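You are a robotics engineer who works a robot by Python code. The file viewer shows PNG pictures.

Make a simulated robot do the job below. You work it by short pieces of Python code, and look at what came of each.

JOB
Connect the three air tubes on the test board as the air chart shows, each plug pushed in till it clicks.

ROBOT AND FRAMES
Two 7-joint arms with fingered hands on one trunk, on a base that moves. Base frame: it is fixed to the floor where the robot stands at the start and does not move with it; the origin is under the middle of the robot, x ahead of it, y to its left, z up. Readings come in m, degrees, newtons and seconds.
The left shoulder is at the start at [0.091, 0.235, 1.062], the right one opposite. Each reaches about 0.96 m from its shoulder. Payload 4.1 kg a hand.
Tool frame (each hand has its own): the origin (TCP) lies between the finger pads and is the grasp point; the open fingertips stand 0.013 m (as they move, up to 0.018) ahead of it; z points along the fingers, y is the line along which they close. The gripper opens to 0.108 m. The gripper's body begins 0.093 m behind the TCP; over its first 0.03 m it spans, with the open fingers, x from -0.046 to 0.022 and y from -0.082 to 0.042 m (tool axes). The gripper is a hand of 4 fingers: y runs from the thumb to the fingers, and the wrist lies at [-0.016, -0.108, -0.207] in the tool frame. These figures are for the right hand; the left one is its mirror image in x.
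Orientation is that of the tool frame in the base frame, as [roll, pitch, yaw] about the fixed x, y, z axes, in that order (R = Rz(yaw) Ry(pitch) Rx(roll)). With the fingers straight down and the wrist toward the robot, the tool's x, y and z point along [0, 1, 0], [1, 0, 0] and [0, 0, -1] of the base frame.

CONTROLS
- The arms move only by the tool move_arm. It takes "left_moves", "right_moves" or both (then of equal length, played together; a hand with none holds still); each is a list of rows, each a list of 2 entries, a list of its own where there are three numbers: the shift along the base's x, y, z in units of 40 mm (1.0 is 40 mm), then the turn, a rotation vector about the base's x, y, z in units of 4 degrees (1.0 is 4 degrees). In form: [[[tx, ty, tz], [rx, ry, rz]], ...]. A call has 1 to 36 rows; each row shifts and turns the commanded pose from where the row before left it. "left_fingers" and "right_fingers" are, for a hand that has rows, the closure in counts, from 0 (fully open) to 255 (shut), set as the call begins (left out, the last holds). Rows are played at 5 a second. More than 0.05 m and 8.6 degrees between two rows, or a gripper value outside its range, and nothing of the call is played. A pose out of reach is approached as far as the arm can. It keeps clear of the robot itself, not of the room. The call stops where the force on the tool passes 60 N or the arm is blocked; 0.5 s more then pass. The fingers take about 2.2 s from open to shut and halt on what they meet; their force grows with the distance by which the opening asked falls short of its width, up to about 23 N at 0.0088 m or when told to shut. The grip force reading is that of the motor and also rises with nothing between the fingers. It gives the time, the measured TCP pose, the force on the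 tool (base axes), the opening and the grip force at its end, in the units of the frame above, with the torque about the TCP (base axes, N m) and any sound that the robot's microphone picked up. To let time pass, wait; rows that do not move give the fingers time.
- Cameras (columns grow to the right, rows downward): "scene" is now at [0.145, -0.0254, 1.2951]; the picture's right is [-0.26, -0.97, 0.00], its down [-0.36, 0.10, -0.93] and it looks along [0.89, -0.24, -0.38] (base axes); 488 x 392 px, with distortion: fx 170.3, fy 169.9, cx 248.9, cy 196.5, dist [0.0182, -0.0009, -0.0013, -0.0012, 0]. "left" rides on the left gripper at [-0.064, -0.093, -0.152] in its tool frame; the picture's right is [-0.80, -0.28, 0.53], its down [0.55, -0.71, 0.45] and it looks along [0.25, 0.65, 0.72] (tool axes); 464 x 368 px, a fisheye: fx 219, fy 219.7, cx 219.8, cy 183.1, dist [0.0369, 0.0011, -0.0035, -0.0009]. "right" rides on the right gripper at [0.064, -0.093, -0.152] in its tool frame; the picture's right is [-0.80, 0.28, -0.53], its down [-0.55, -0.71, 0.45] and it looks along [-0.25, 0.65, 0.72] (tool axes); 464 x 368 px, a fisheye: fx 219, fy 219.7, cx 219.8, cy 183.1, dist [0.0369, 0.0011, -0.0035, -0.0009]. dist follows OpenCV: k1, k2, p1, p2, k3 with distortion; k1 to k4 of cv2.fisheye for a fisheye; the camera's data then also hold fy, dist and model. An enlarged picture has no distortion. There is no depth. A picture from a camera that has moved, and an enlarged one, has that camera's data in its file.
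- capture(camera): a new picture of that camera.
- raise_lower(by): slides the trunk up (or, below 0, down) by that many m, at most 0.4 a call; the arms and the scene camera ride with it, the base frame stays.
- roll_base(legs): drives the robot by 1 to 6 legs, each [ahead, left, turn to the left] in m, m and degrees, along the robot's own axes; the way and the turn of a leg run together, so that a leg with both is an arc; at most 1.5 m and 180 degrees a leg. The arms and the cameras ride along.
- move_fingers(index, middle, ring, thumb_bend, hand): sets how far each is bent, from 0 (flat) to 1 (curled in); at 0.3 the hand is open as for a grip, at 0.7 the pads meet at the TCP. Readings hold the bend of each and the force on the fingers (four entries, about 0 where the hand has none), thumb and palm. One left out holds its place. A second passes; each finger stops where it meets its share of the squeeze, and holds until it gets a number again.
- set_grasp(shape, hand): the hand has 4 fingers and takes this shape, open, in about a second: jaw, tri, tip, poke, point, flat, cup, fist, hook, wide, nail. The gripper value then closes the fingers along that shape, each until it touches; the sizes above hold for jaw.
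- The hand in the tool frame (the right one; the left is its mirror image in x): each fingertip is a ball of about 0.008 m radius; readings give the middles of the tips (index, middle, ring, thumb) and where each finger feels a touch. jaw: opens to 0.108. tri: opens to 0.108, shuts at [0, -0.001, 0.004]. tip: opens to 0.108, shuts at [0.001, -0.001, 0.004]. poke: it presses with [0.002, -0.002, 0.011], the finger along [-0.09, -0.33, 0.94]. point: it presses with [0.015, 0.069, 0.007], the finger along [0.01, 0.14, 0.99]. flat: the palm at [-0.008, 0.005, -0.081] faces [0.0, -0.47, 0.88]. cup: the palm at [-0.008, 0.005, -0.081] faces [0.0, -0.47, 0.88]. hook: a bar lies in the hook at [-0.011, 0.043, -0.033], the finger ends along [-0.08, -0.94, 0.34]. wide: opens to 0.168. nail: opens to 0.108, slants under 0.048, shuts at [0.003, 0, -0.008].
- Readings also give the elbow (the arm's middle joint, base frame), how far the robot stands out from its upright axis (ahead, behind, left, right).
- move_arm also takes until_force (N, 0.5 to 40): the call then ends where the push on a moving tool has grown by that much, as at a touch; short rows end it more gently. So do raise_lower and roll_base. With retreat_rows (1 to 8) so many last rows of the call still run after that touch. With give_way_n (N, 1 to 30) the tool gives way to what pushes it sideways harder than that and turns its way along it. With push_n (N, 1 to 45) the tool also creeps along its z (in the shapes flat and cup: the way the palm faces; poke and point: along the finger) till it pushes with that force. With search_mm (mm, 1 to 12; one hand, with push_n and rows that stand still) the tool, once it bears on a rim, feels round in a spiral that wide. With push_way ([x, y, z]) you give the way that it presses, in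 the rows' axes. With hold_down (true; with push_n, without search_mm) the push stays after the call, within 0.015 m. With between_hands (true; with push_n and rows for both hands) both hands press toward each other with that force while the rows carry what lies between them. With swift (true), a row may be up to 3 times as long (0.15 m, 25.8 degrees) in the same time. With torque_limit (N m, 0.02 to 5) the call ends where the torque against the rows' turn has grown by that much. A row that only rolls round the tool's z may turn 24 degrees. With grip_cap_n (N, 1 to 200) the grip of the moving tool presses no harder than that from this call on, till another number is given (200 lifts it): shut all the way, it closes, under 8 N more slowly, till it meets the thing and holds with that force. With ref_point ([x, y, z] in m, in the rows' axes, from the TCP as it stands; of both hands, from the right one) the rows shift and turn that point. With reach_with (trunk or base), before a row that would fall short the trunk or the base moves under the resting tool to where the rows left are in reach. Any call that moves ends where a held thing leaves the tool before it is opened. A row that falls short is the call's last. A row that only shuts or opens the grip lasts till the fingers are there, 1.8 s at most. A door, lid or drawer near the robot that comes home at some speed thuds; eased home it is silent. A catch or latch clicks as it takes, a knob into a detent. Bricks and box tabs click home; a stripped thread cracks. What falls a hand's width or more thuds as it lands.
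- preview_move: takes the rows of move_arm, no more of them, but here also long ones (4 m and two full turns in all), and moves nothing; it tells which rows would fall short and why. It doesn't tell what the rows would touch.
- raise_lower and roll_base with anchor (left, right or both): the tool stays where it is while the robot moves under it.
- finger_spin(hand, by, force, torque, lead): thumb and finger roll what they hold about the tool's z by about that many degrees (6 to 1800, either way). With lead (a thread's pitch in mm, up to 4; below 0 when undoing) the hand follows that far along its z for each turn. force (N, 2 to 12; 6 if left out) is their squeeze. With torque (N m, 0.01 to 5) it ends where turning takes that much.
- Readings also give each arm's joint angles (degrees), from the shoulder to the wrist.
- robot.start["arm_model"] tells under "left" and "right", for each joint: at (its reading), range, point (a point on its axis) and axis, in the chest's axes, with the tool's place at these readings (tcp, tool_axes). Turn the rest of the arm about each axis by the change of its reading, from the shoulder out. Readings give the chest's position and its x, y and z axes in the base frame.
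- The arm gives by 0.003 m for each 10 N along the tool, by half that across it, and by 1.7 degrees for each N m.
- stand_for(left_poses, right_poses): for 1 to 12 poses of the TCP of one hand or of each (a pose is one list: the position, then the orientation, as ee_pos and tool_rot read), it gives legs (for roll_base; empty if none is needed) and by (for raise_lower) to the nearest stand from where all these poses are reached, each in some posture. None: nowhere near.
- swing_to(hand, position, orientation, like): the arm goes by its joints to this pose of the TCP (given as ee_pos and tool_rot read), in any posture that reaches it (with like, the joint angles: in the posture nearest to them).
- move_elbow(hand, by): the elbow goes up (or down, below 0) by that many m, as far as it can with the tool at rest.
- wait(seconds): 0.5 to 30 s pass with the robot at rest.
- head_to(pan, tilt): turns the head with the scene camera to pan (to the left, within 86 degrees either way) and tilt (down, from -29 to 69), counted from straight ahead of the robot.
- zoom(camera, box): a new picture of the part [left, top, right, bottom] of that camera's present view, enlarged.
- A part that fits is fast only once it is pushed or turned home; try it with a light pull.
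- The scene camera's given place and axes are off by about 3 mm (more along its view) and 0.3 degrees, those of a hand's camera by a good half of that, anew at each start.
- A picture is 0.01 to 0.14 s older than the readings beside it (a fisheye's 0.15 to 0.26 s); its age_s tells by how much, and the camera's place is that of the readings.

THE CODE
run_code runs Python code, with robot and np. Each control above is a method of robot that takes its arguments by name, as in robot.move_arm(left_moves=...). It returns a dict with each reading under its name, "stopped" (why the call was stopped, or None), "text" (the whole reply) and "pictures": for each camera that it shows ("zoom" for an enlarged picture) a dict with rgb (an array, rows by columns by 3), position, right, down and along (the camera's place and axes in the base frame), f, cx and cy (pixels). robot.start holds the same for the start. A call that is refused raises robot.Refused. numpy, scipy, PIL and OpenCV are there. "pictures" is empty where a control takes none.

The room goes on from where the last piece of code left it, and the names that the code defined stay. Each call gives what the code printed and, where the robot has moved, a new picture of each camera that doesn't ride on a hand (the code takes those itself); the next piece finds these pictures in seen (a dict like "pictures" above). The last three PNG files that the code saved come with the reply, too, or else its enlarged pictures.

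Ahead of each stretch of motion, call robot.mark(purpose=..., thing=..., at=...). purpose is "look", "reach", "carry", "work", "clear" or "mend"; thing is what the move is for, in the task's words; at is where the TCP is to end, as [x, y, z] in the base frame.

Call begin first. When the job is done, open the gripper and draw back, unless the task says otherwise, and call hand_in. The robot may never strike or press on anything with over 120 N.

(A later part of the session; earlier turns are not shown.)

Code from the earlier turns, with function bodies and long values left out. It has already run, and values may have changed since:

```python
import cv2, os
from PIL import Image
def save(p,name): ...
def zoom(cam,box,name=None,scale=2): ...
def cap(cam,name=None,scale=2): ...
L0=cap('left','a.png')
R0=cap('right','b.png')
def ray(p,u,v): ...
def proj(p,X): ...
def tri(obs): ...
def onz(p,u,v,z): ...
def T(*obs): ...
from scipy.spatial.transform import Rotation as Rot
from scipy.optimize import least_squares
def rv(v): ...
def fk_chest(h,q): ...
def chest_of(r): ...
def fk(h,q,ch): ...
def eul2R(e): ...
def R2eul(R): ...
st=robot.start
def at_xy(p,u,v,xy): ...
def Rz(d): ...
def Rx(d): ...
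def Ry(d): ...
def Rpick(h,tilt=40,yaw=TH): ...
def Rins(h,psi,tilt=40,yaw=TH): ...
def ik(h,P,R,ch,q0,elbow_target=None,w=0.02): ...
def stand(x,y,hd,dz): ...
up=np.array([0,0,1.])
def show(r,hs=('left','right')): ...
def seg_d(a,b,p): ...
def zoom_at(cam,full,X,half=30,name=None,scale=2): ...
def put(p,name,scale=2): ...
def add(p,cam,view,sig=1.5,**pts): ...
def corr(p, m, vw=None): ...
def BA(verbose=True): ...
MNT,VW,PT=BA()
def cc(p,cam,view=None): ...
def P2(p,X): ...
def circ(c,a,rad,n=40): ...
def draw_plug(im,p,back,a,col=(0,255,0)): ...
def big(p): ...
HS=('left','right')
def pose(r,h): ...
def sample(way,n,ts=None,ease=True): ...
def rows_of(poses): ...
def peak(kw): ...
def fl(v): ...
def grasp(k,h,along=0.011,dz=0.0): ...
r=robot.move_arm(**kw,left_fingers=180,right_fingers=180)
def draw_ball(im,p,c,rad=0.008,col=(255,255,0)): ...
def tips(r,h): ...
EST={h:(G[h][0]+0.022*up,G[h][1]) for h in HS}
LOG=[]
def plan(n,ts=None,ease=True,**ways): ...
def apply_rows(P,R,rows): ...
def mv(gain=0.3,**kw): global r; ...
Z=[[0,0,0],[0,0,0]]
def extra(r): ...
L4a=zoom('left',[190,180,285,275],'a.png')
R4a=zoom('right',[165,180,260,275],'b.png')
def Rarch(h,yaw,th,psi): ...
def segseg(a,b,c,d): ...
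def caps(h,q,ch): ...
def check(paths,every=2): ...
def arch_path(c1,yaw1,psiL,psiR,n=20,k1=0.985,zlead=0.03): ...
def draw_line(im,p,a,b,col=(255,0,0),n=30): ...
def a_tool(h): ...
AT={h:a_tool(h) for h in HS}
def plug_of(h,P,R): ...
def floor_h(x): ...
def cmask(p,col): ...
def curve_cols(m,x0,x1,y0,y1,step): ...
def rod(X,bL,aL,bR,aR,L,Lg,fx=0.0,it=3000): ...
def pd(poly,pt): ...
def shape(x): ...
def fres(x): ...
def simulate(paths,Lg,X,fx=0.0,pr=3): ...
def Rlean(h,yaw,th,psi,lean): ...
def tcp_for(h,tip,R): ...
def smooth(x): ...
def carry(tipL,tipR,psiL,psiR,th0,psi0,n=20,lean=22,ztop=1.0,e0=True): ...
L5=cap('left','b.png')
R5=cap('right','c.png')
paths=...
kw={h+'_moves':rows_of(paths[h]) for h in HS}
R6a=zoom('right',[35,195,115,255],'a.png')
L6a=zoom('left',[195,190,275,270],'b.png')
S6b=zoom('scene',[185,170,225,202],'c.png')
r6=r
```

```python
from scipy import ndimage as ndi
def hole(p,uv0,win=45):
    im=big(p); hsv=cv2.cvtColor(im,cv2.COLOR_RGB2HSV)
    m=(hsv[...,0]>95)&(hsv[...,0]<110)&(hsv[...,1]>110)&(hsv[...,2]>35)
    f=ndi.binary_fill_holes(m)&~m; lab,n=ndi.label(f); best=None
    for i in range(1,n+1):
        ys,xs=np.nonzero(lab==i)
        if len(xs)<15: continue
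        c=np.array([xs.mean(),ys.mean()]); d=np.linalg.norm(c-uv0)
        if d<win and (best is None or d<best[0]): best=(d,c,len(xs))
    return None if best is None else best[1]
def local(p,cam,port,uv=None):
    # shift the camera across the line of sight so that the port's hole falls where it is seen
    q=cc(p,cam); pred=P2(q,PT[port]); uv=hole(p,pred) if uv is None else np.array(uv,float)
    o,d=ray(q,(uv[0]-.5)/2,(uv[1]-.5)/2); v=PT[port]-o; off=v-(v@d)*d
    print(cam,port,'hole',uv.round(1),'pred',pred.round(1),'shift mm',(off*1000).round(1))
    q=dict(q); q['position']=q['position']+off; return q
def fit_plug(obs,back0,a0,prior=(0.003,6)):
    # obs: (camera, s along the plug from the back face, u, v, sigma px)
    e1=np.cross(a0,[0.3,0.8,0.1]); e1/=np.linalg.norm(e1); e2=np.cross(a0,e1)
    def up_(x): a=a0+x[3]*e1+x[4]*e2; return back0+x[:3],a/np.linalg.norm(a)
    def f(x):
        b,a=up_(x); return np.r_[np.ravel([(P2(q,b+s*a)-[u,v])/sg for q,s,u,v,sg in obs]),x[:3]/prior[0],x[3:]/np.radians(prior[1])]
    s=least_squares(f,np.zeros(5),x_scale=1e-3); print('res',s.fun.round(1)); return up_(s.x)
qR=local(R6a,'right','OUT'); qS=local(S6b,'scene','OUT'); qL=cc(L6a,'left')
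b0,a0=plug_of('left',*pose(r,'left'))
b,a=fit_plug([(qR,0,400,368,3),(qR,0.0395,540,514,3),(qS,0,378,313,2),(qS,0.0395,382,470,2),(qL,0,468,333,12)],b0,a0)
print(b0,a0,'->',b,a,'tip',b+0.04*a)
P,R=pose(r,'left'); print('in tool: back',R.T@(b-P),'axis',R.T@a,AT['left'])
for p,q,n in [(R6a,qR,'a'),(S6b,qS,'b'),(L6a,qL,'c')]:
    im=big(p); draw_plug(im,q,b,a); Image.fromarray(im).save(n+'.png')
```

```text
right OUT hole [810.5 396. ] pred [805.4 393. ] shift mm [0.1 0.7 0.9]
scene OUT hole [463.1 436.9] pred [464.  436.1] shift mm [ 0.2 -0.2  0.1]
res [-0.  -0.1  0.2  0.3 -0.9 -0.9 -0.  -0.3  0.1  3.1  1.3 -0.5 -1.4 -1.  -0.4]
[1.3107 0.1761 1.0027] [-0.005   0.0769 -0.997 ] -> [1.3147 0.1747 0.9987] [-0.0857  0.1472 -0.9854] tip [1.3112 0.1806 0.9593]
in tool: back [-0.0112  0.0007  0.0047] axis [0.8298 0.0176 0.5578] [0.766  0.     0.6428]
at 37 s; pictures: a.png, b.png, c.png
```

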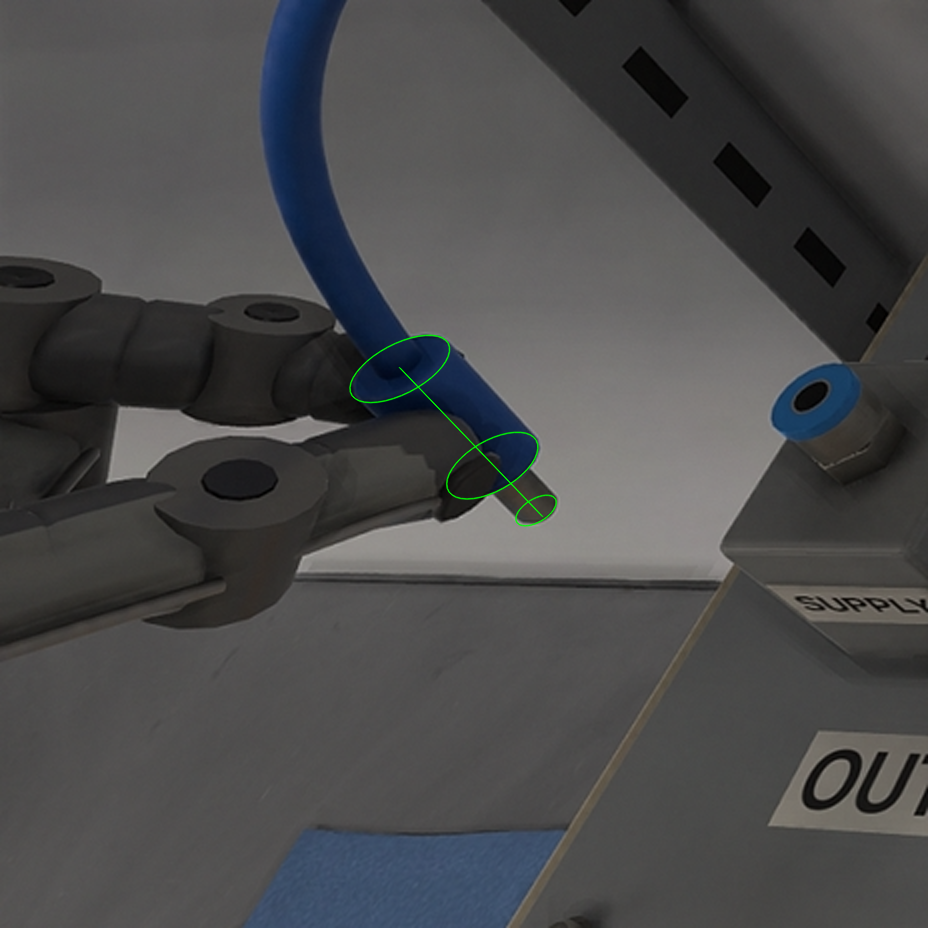

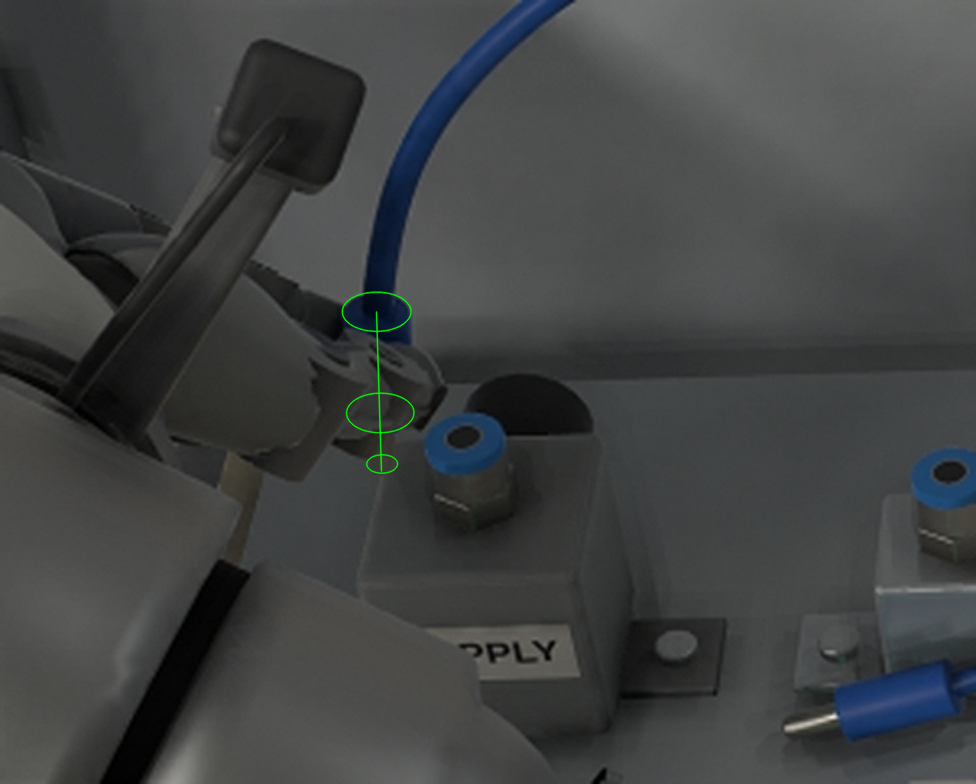

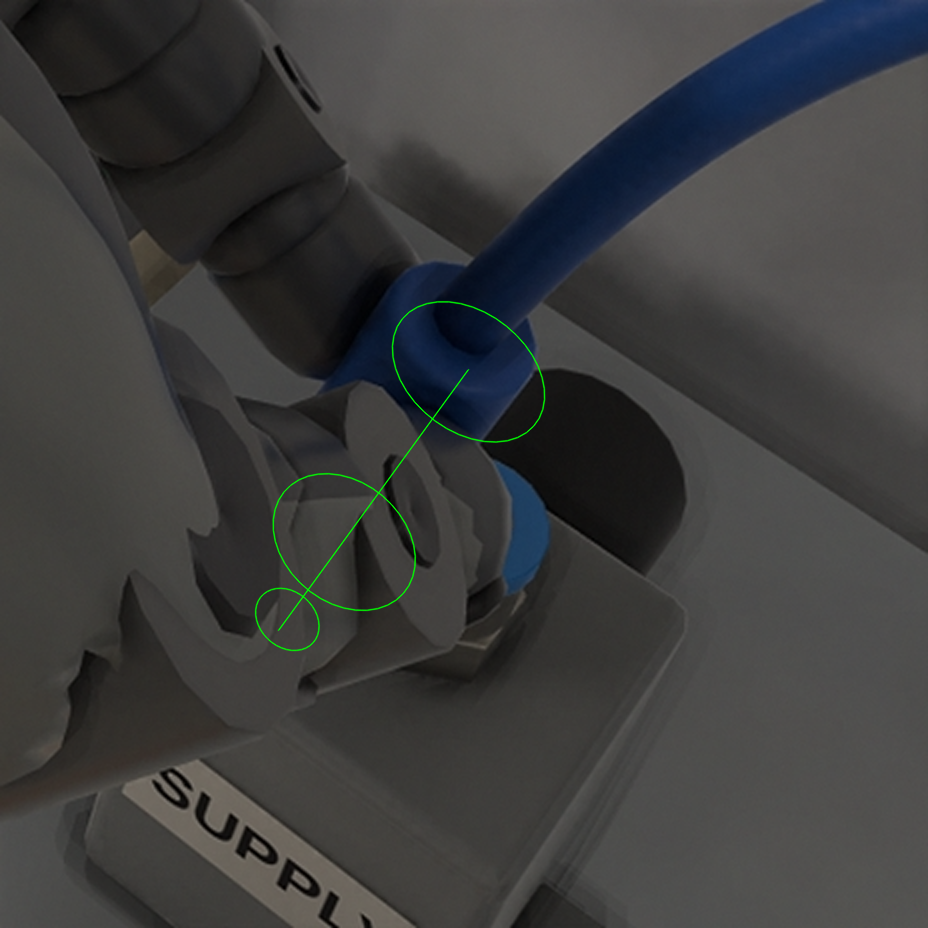

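```python
CAMT={'left':np.array([-0.064,-0.093,-0.152]),'right':np.array([0.064,-0.093,-0.152])}
def tool_cam(h,r_,p):
    P,R=pose(r_,h); C=np.array([p['right'],p['down'],p['along']]).T
    return R.T@(p['position']-P),R.T@C
TC={}
for h,ps in (('left',[(st,L0),(LOG[1],L4a),(LOG[2],L5),(r,L6a)]),('right',[(st,R0),(LOG[1],R4a),(LOG[2],R5),(r,R6a)])):
    for r_,p in ps: print(h,tool_cam(h,r_,p)[0],tool_cam(h,r_,p)[1][:,2])
L6b=zoom('left',[280,265,370,335],'a.png'); R6b=zoom('right',[140,205,220,285],'b.png'); S6c=zoom('scene',[212,175,267,219],'c.png')
for k in ('A','P','B'):
    for p,c in ((L6b,'left'),(R6b,'right'),(S6c,'scene')):
        try: local(p,c,k)
        except Exception as e: print(c,k,'none')
```

```text
left [-0.0635 -0.0921 -0.1518] [0.248  0.6511 0.7174]
left [-0.0636 -0.0934 -0.1503] [0.248  0.6502 0.7182]
left [-0.0653 -0.0924 -0.1519] [0.2494 0.6506 0.7173]
left [-0.0651 -0.0899 -0.151 ] [0.2518 0.6486 0.7183]
right [ 0.0634 -0.0916 -0.1526] [-0.2493  0.6492  0.7187]
right [ 0.0642 -0.0914 -0.1516] [-0.249   0.6482  0.7196]
right [ 0.0633 -0.0931 -0.1517] [-0.2475  0.6491  0.7192]
right [ 0.0625 -0.0916 -0.1498] [-0.2516  0.6477  0.7192]
left A hole [187.2 258.3] pred [187.7 270.2] shift mm [-1.3 -1.  -0.8]
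right A hole [313.  280.3] pred [312.3 267.8] shift mm [1.3 0.3 0.9]
scene A hole [212.4 253.7] pred [213.  252.1] shift mm [ 0.3 -0.2  0.3]
left P hole [433.4 433.3] pred [431.  450.8] shift mm [-2.1 -0.9 -1.3]
right P hole [610.7 278.2] pred [606.9 272.3] shift mm [0.5 0.5 0.6]
scene P hole [352.2 249.4] pred [352.3 250.3] shift mm [-0.2 -0.1 -0.2]
left B hole [712.1 631.6] pred [706.1 649.6] shift mm [-2.2 -0.4 -1.6]
right B none
scene B none
at 37 s; pictures: a.png, b.png, c.png
```

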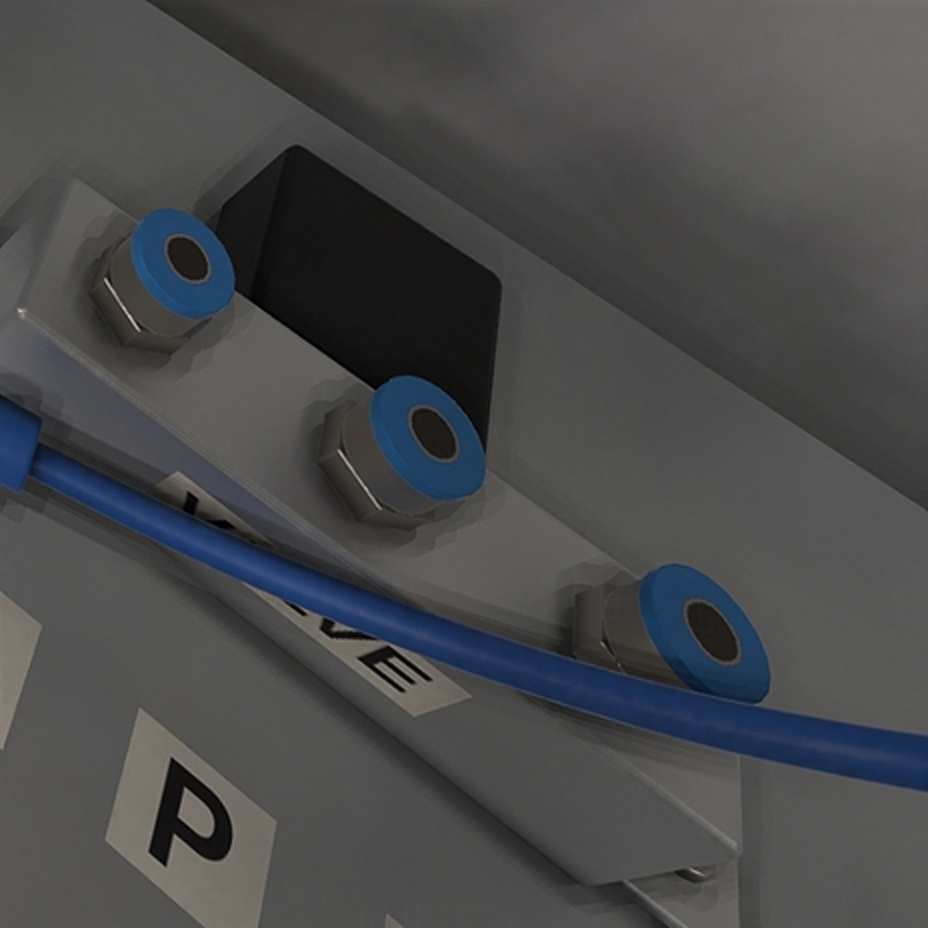

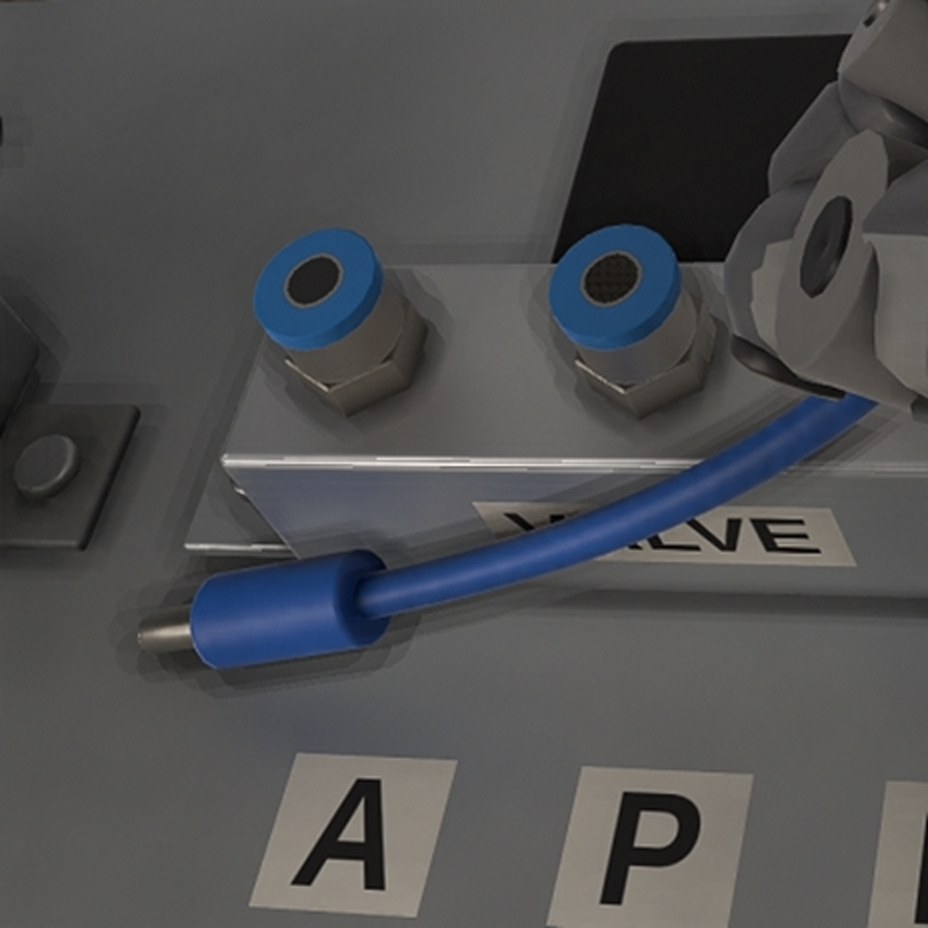

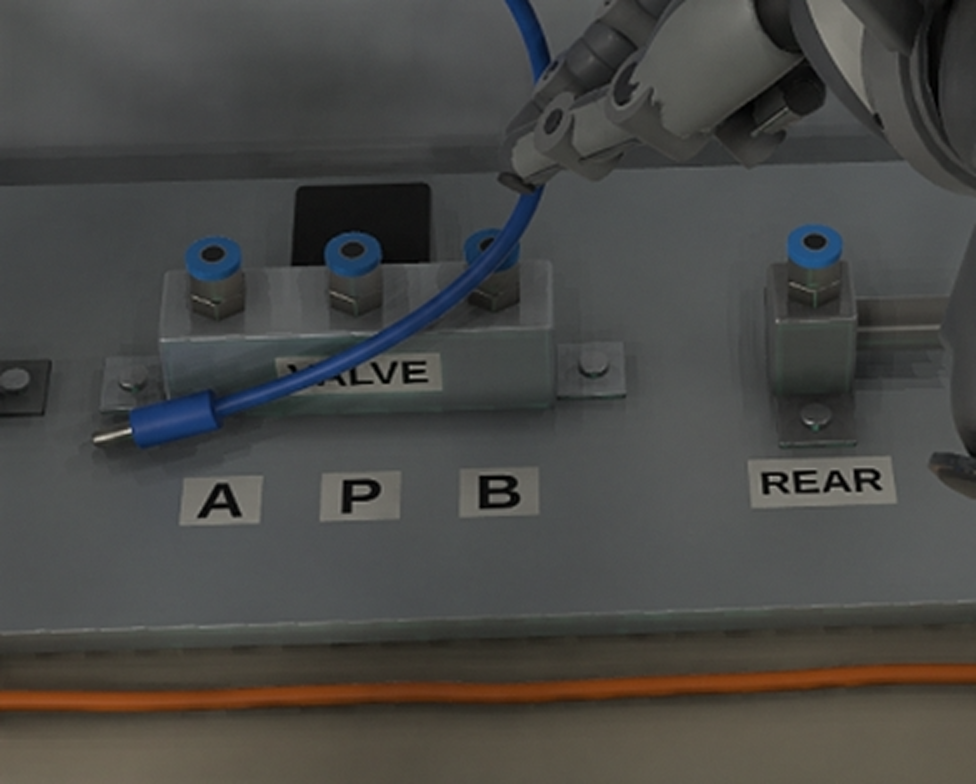

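```python
def align_to(h,tip,a,target,frac=1.0,spin=0):
    P,R=EST[h]; ax=np.cross(a,-up); ang=np.arcsin(np.linalg.norm(ax)); Q=Rz(spin)@rv(ax/max(np.linalg.norm(ax),1e-9)*ang*frac)
    return target-Q@(tip-P),Q@R
tip=b+0.04*a
tg=align_to('left',tip,a,PT['OUT']+0.005*up)
midp=((EST['left'][0]+tg[0])/2+np.array([0.006,0,0.004]),rv(0.6*Rot.from_matrix(tg[1]@EST['left'][1].T).as_rotvec())@EST['left'][1])
ps=sample([EST['left'],midp,tg],8); check({'left':ps},8)
robot.mark(purpose='carry',thing='blue plug to OUT',at=fl(tg[0]))
mv(left_moves=rows_of(ps)); show(r); extra(r); print(r.get('left_touch'))
S7=cap('scene'); R7=cap('right'); L7=cap('left')
R7a=zoom_at('right',R7,PT['OUT']+0.02*up,28,'a.png'); S7a=zoom_at('scene',S7,PT['OUT']+0.02*up,18,'b.png'); L7a=zoom('left',[195,190,275,270],'c.png')
```

```text
8 arms 0.165 wrist-fing | L 0.020 wrist-shelf | R 0.085 upper-plate [ 23.  12.  -7.  87. -12. -50.  98.] [ 60.  28. -70.  80.  29. -32. 105.]
left meas-cmd mm [ 0.4  1.  -2.1] deg [-0.    0.44 -0.32]
right meas-cmd mm [ 0.5  0.4 -1.4] deg [-0.1   0.08 -0.03]
t 38.7 stopped None base [0.5596, -0.1026, 0.0] chest [0.5644, -0.1001, 1.3073]
left [1.3474, 0.1866, 0.9653] [-177.8, 55.7, 149.7] F [0.0, 0.4, -0.1] w 0.0057 g 10.1 
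   q [22.8, 12.5, -7.7, 87.9, -11.4, -50.6, 98.8] elb [0.8125, 0.2062, 0.9745] ff [9.1, 0.1, 0.1, 0.0, 9.1, 0.0]
right [1.331, -0.0268, 0.9936] [179.6, -45.8, 86.5] F [0.1, -0.3, 0.7] w 0.0002 g 23.0 
   q [59.3, 28.3, -70.4, 80.6, 28.9, -32.2, 104.9] elb [0.9796, -0.4344, 1.1557] ff [0.1, 0.0, 0.0, 0.1, 0.0, 0.0]
["left joints allow a turn about the tool's z of: [350.0, -160.0]"]
[[-0.002, 0.0064, 0.0064], None, None, [-0.0013, -0.0061, 0.0053]]
at 41 s; pictures: scene, a.png, b.png, c.png
```

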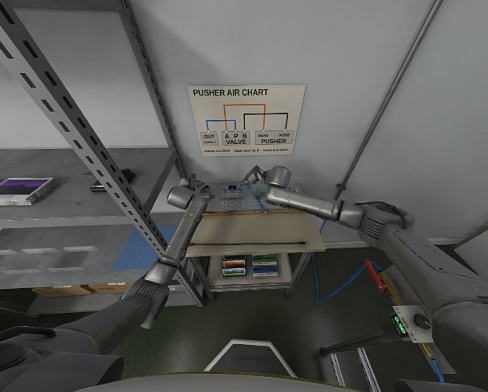

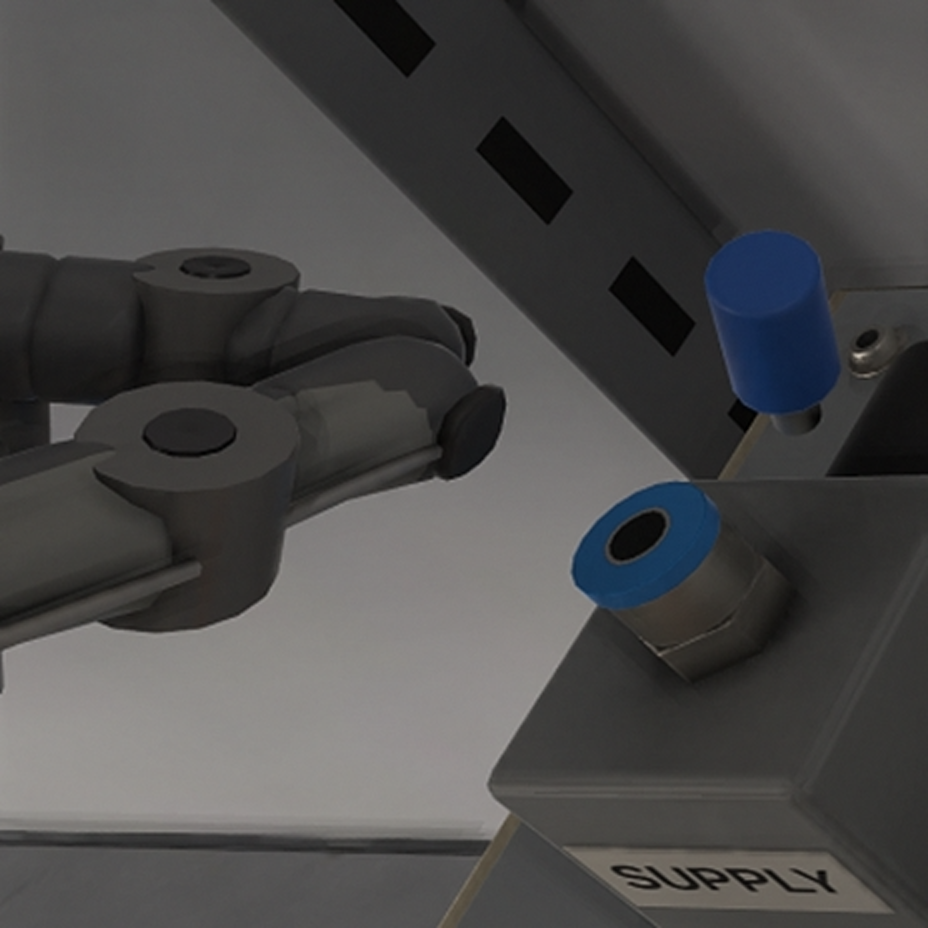

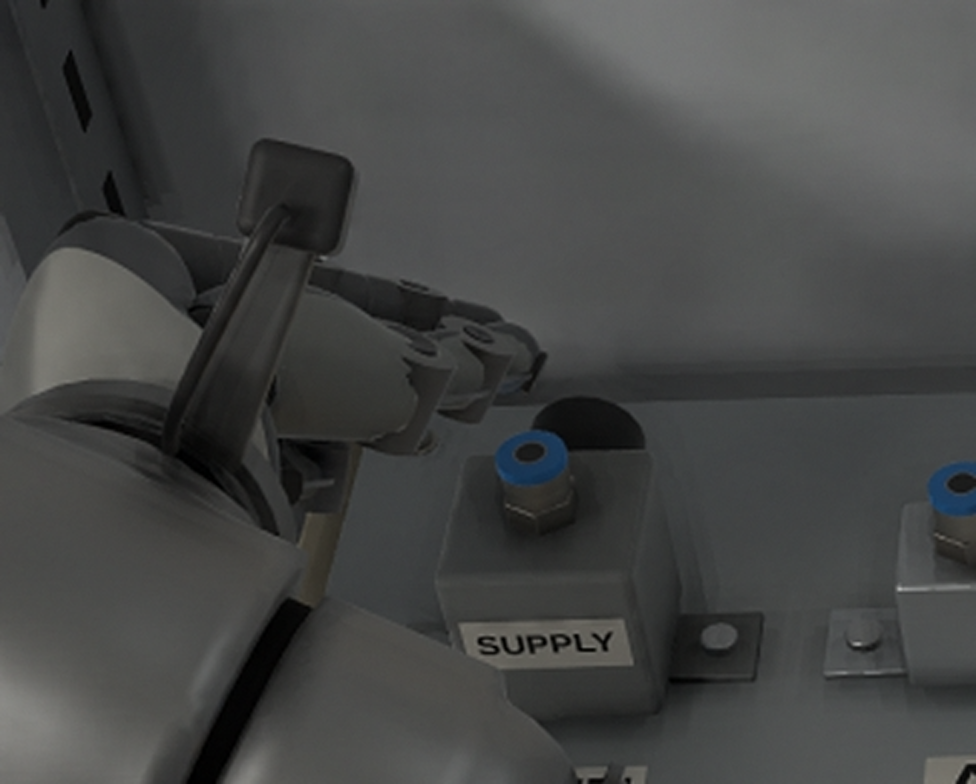

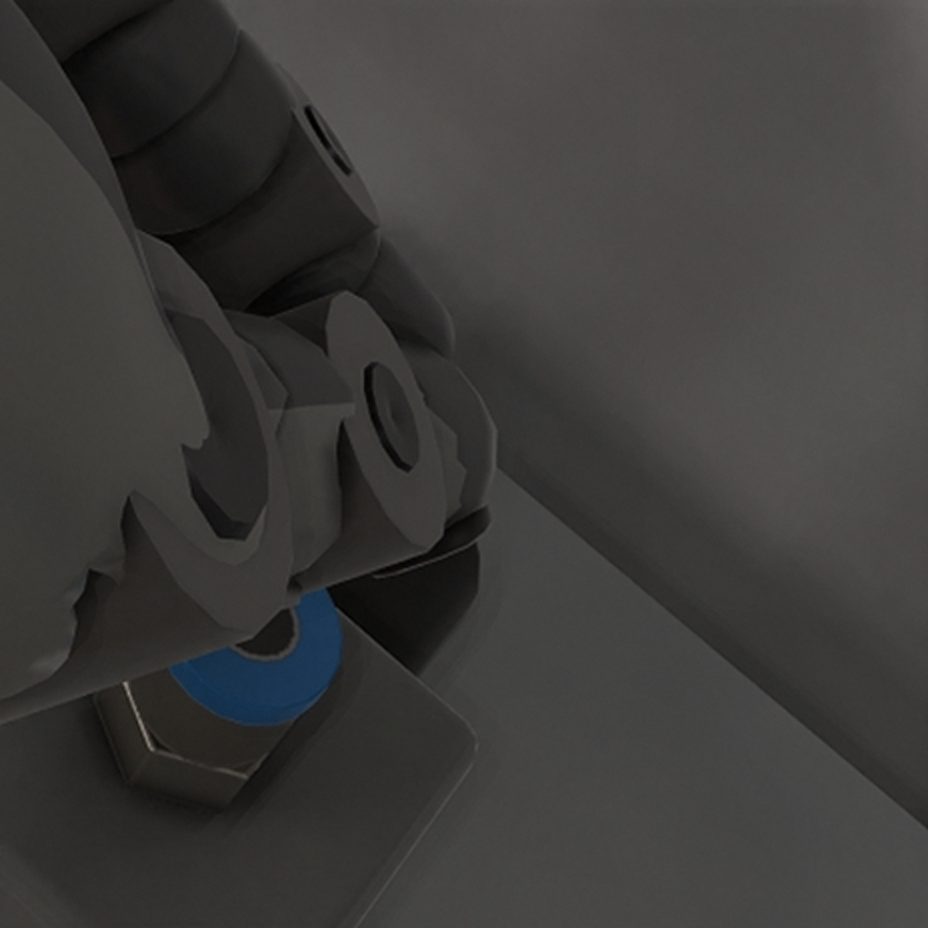

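```python
S8=cap('scene'); R8=cap('right','b.png'); L8=cap('left','c.png')
S8a=zoom('scene',[175,155,325,260],'a.png')
```

```text
at 42 s; pictures: b.png, c.png, a.png
```

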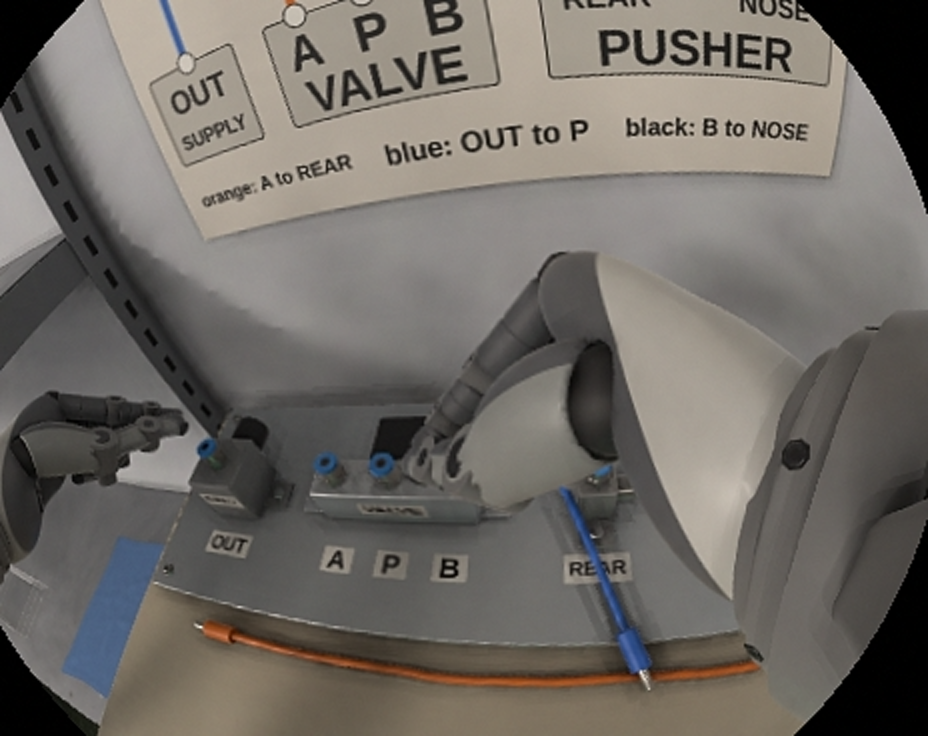

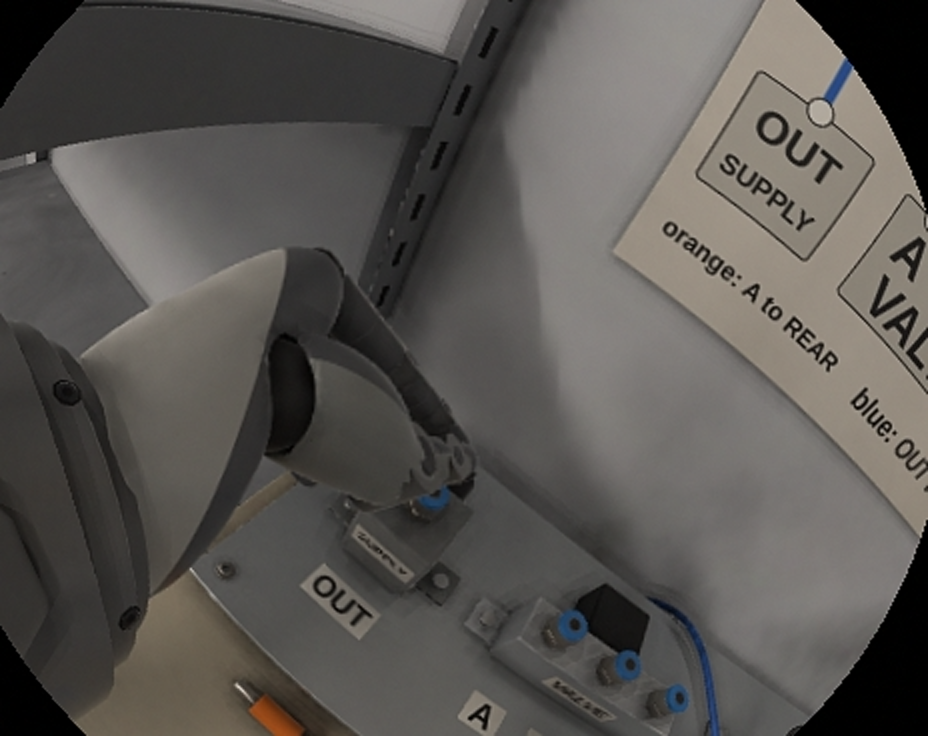

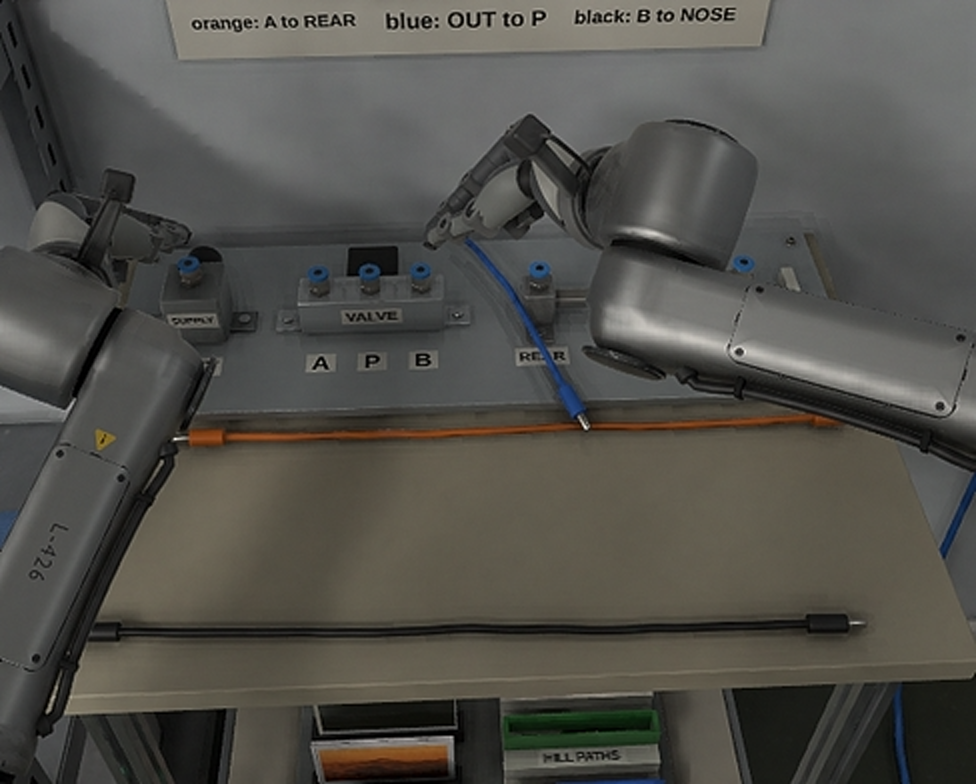

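```python
S9a=zoom('scene',[235,180,285,225],'a.png'); R9a=zoom('right',[280,280,360,360],'b.png'); L9a=zoom('left',[300,278,390,368],'c.png')
```

```text
at 42 s; pictures: a.png, b.png, c.png
```

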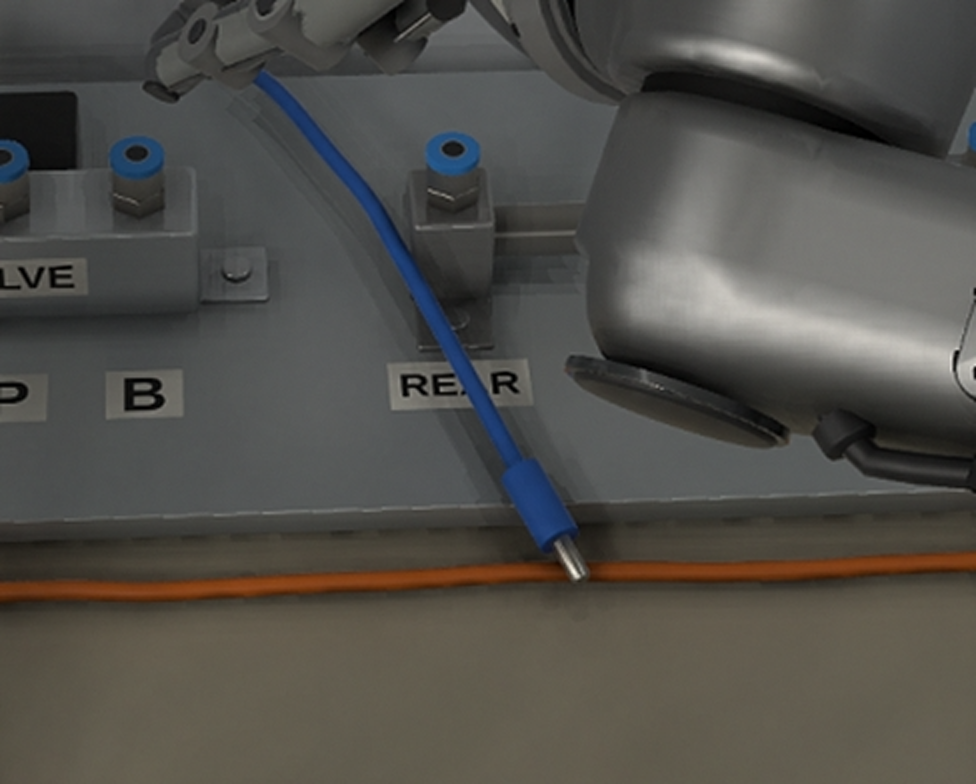

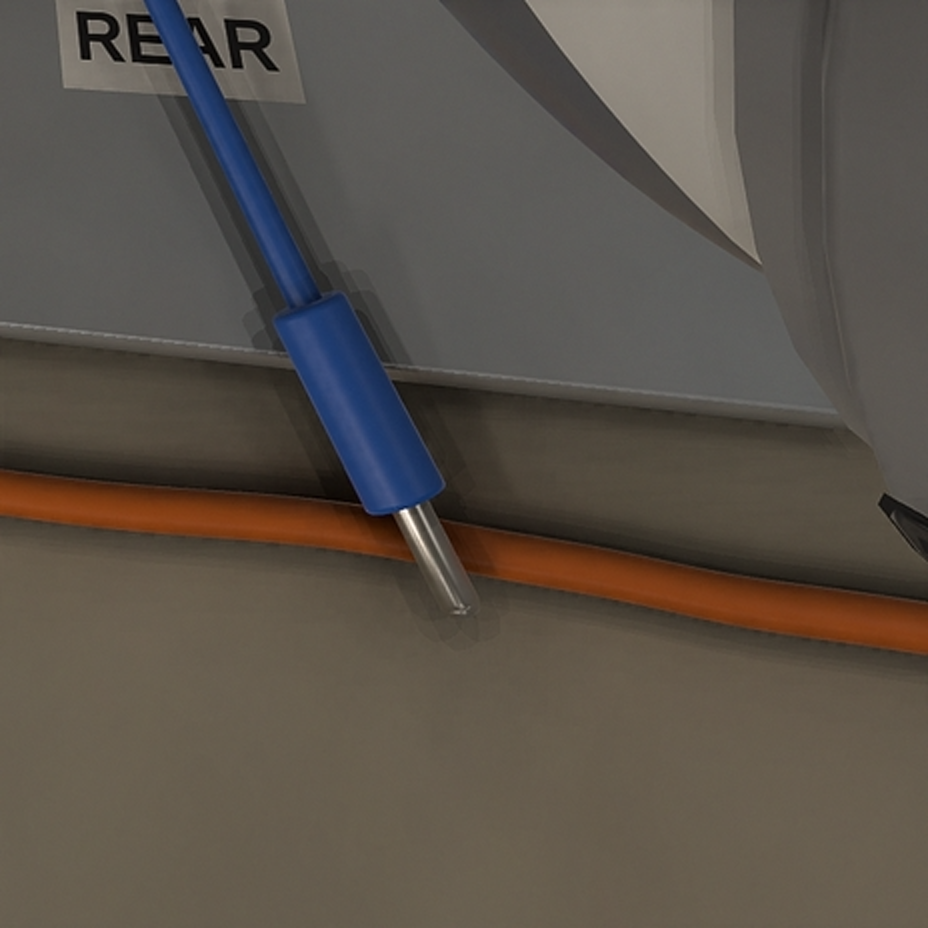

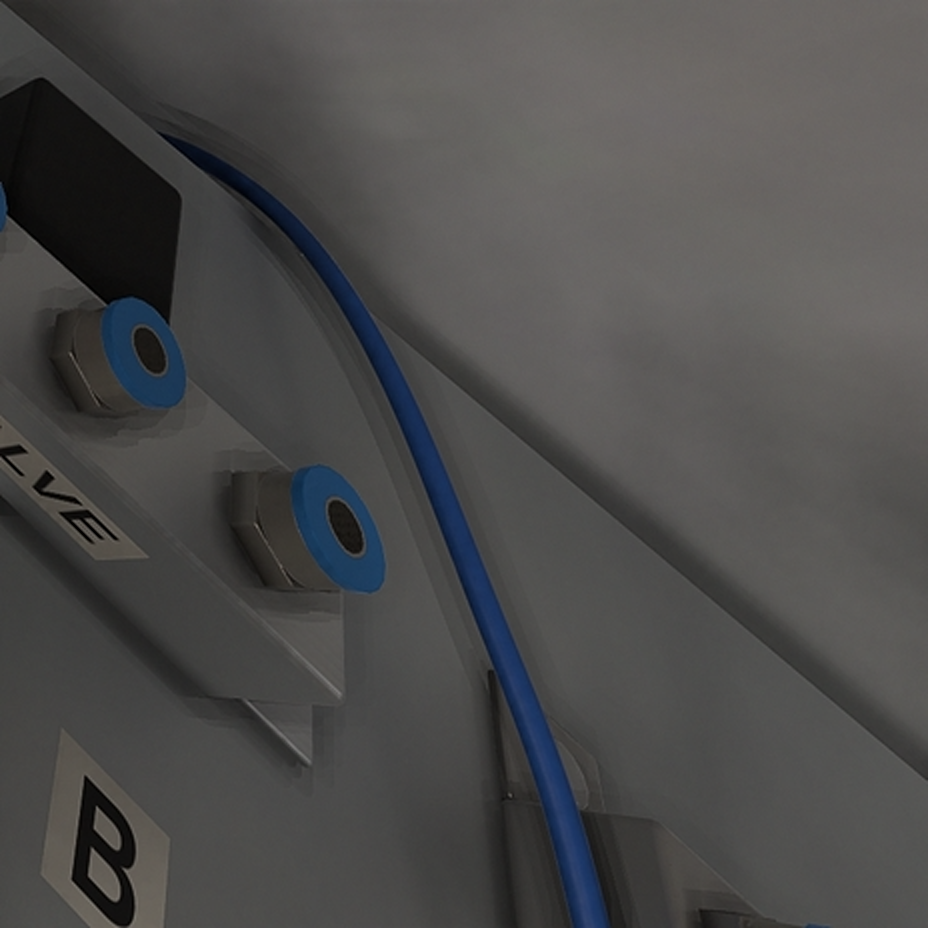

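```python
R9b=zoom('right',[255,215,345,330],'a.png')
qS=local(S9a,'scene','REAR'); qR=cc(R9a,'right')
for n,o in [('back',((qS,517,466),(qR,309,304))),('front',((qS,559,539),(qR,405,497))),('tip',((qS,581,579),(qR,464,616))),('REARlabel fr',((qS,533,404),(qR,305,102))),('REARlabel fl',((qS,392,410),(qR,64,88)))]: print(n,T(*o))
P,R=pose(r6,'left'); qR6=local(R6a,'right','OUT'); qL6=local(L6b,'left','A'); qL6a=cc(L6a,'left'); qL6a['position']=qL6['position']
for n,o in [('index DIP cap',((qR6,271,312),(qL6a,298,78))),('thumb IP cap',((qR6,239,479),(qL6a,412,510))),('back',((qR6,400,368),(qL6a,468,333)))]:
    X,e=T(*o); print(n,R.T@(X-P),e)
```

```text
scene REAR hole [452.8 148.7] pred [452.5 150.9] shift mm [-0.4  0.1 -0.5]
back (array([ 1.2921, -0.1256,  0.8693]), array([0.8, 0.8]))
front (array([ 1.2705, -0.138 ,  0.862 ]), array([0.4, 0.4]))
tip (array([ 1.2583, -0.1446,  0.8587]), array([0.4, 0.4]))
REARlabel fr (array([ 1.3269, -0.1304,  0.8596]), array([0.3, 0.3]))
REARlabel fl (array([ 1.3226, -0.0871,  0.8588]), array([0.3, 0.3]))
right OUT hole [810.5 396. ] pred [805.4 393. ] shift mm [0.1 0.7 0.9]
left A hole [187.2 258.3] pred [187.7 270.2] shift mm [-1.3 -1.  -0.8]
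index DIP cap [-0.0097  0.0229 -0.007 ] [0.5 0.5]
thumb IP cap [-0.0095 -0.0197 -0.0152] [0.4 0.4]
back [-0.011   0.0017  0.0049] [0.4 0.4]
at 42 s; pictures: a.png
```

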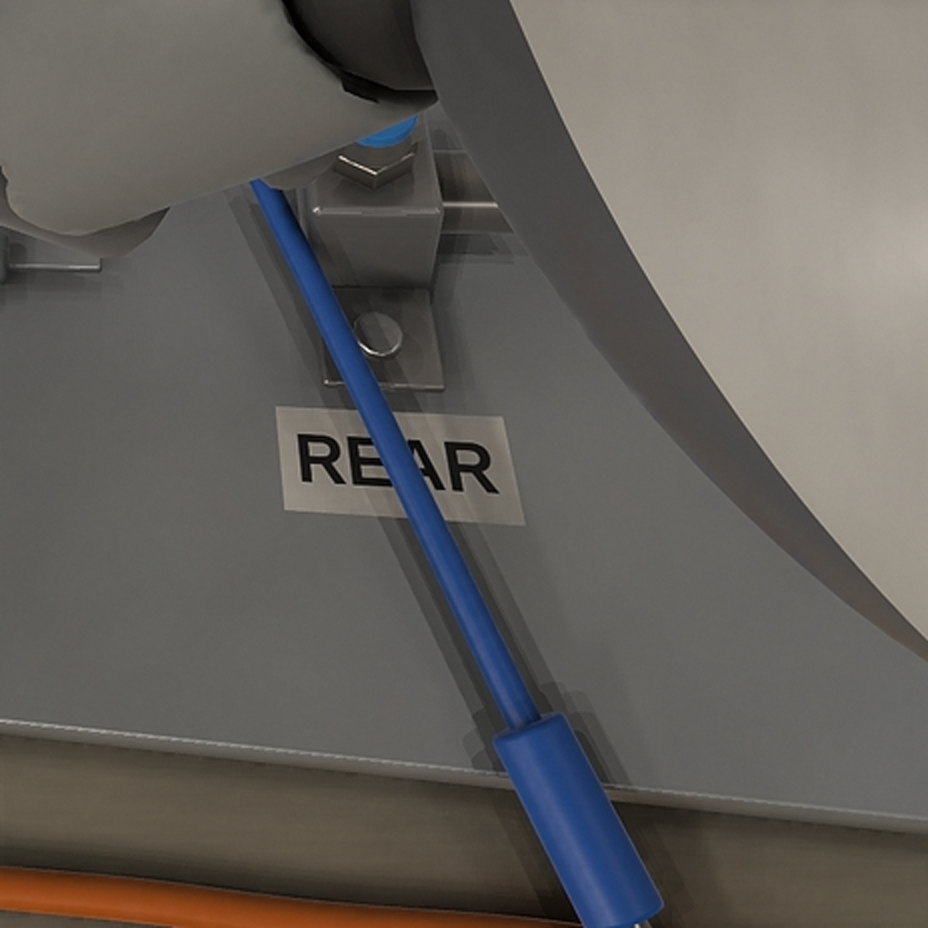

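```python
robot.mark(purpose='mend',thing='blue tube',at=fl(EST['left'][0]))
r=robot.set_grasp(shape='nail',hand='left'); print(r['left_fingertips'],r['left_gripper_width'])
mv(left_moves=[Z]*2,left_fingers=222); show(r,['left']); print(r['left_fingertips'],r['left_bend'])
R10=cap('right'); L10=cap('left'); r10=r
R10a=zoom_at('right',R10,EST['left'][0],30,'a.png'); L10a=zoom('left',[170,165,270,265],'b.png'); S10a=zoom('scene',[185,170,225,202],'c.png')
```

```text
[[-0.0001, 0.057, 0.0053], [0.0089, -0.0038, -0.0517], [0.0271, -0.0071, -0.0616], [0.0072, -0.0582, 0.0015]] 0.1025
left meas-cmd mm [ 0.3  0.6 -1.5] deg [-0.    0.31 -0.22]
right meas-cmd mm [ 0.4  0.3 -1. ] deg [-0.07  0.05 -0.02]
t 45.9 stopped None base [0.5596, -0.1026, 0.0] chest [0.5644, -0.1001, 1.3073]
left [1.3474, 0.1865, 0.9653] [-177.8, 55.7, 149.7] F [0.2, 0.1, -1.0] w 0.015 g 0.0 
   q [22.8, 12.5, -7.7, 87.9, -11.4, -50.6, 98.8] elb [0.8125, 0.2062, 0.9745] ff [0.0, 0.1, 0.1, 0.0, 0.0, 0.0]
[[-0.0028, 0.0152, -0.0086], [0.0091, -0.0033, -0.051], [0.0266, -0.0081, -0.0596], [-0.001, -0.0164, -0.0094]] [0.71, 0.93, 0.95, 0.3]
at 46 s; pictures: scene, a.png, b.png, c.png
```

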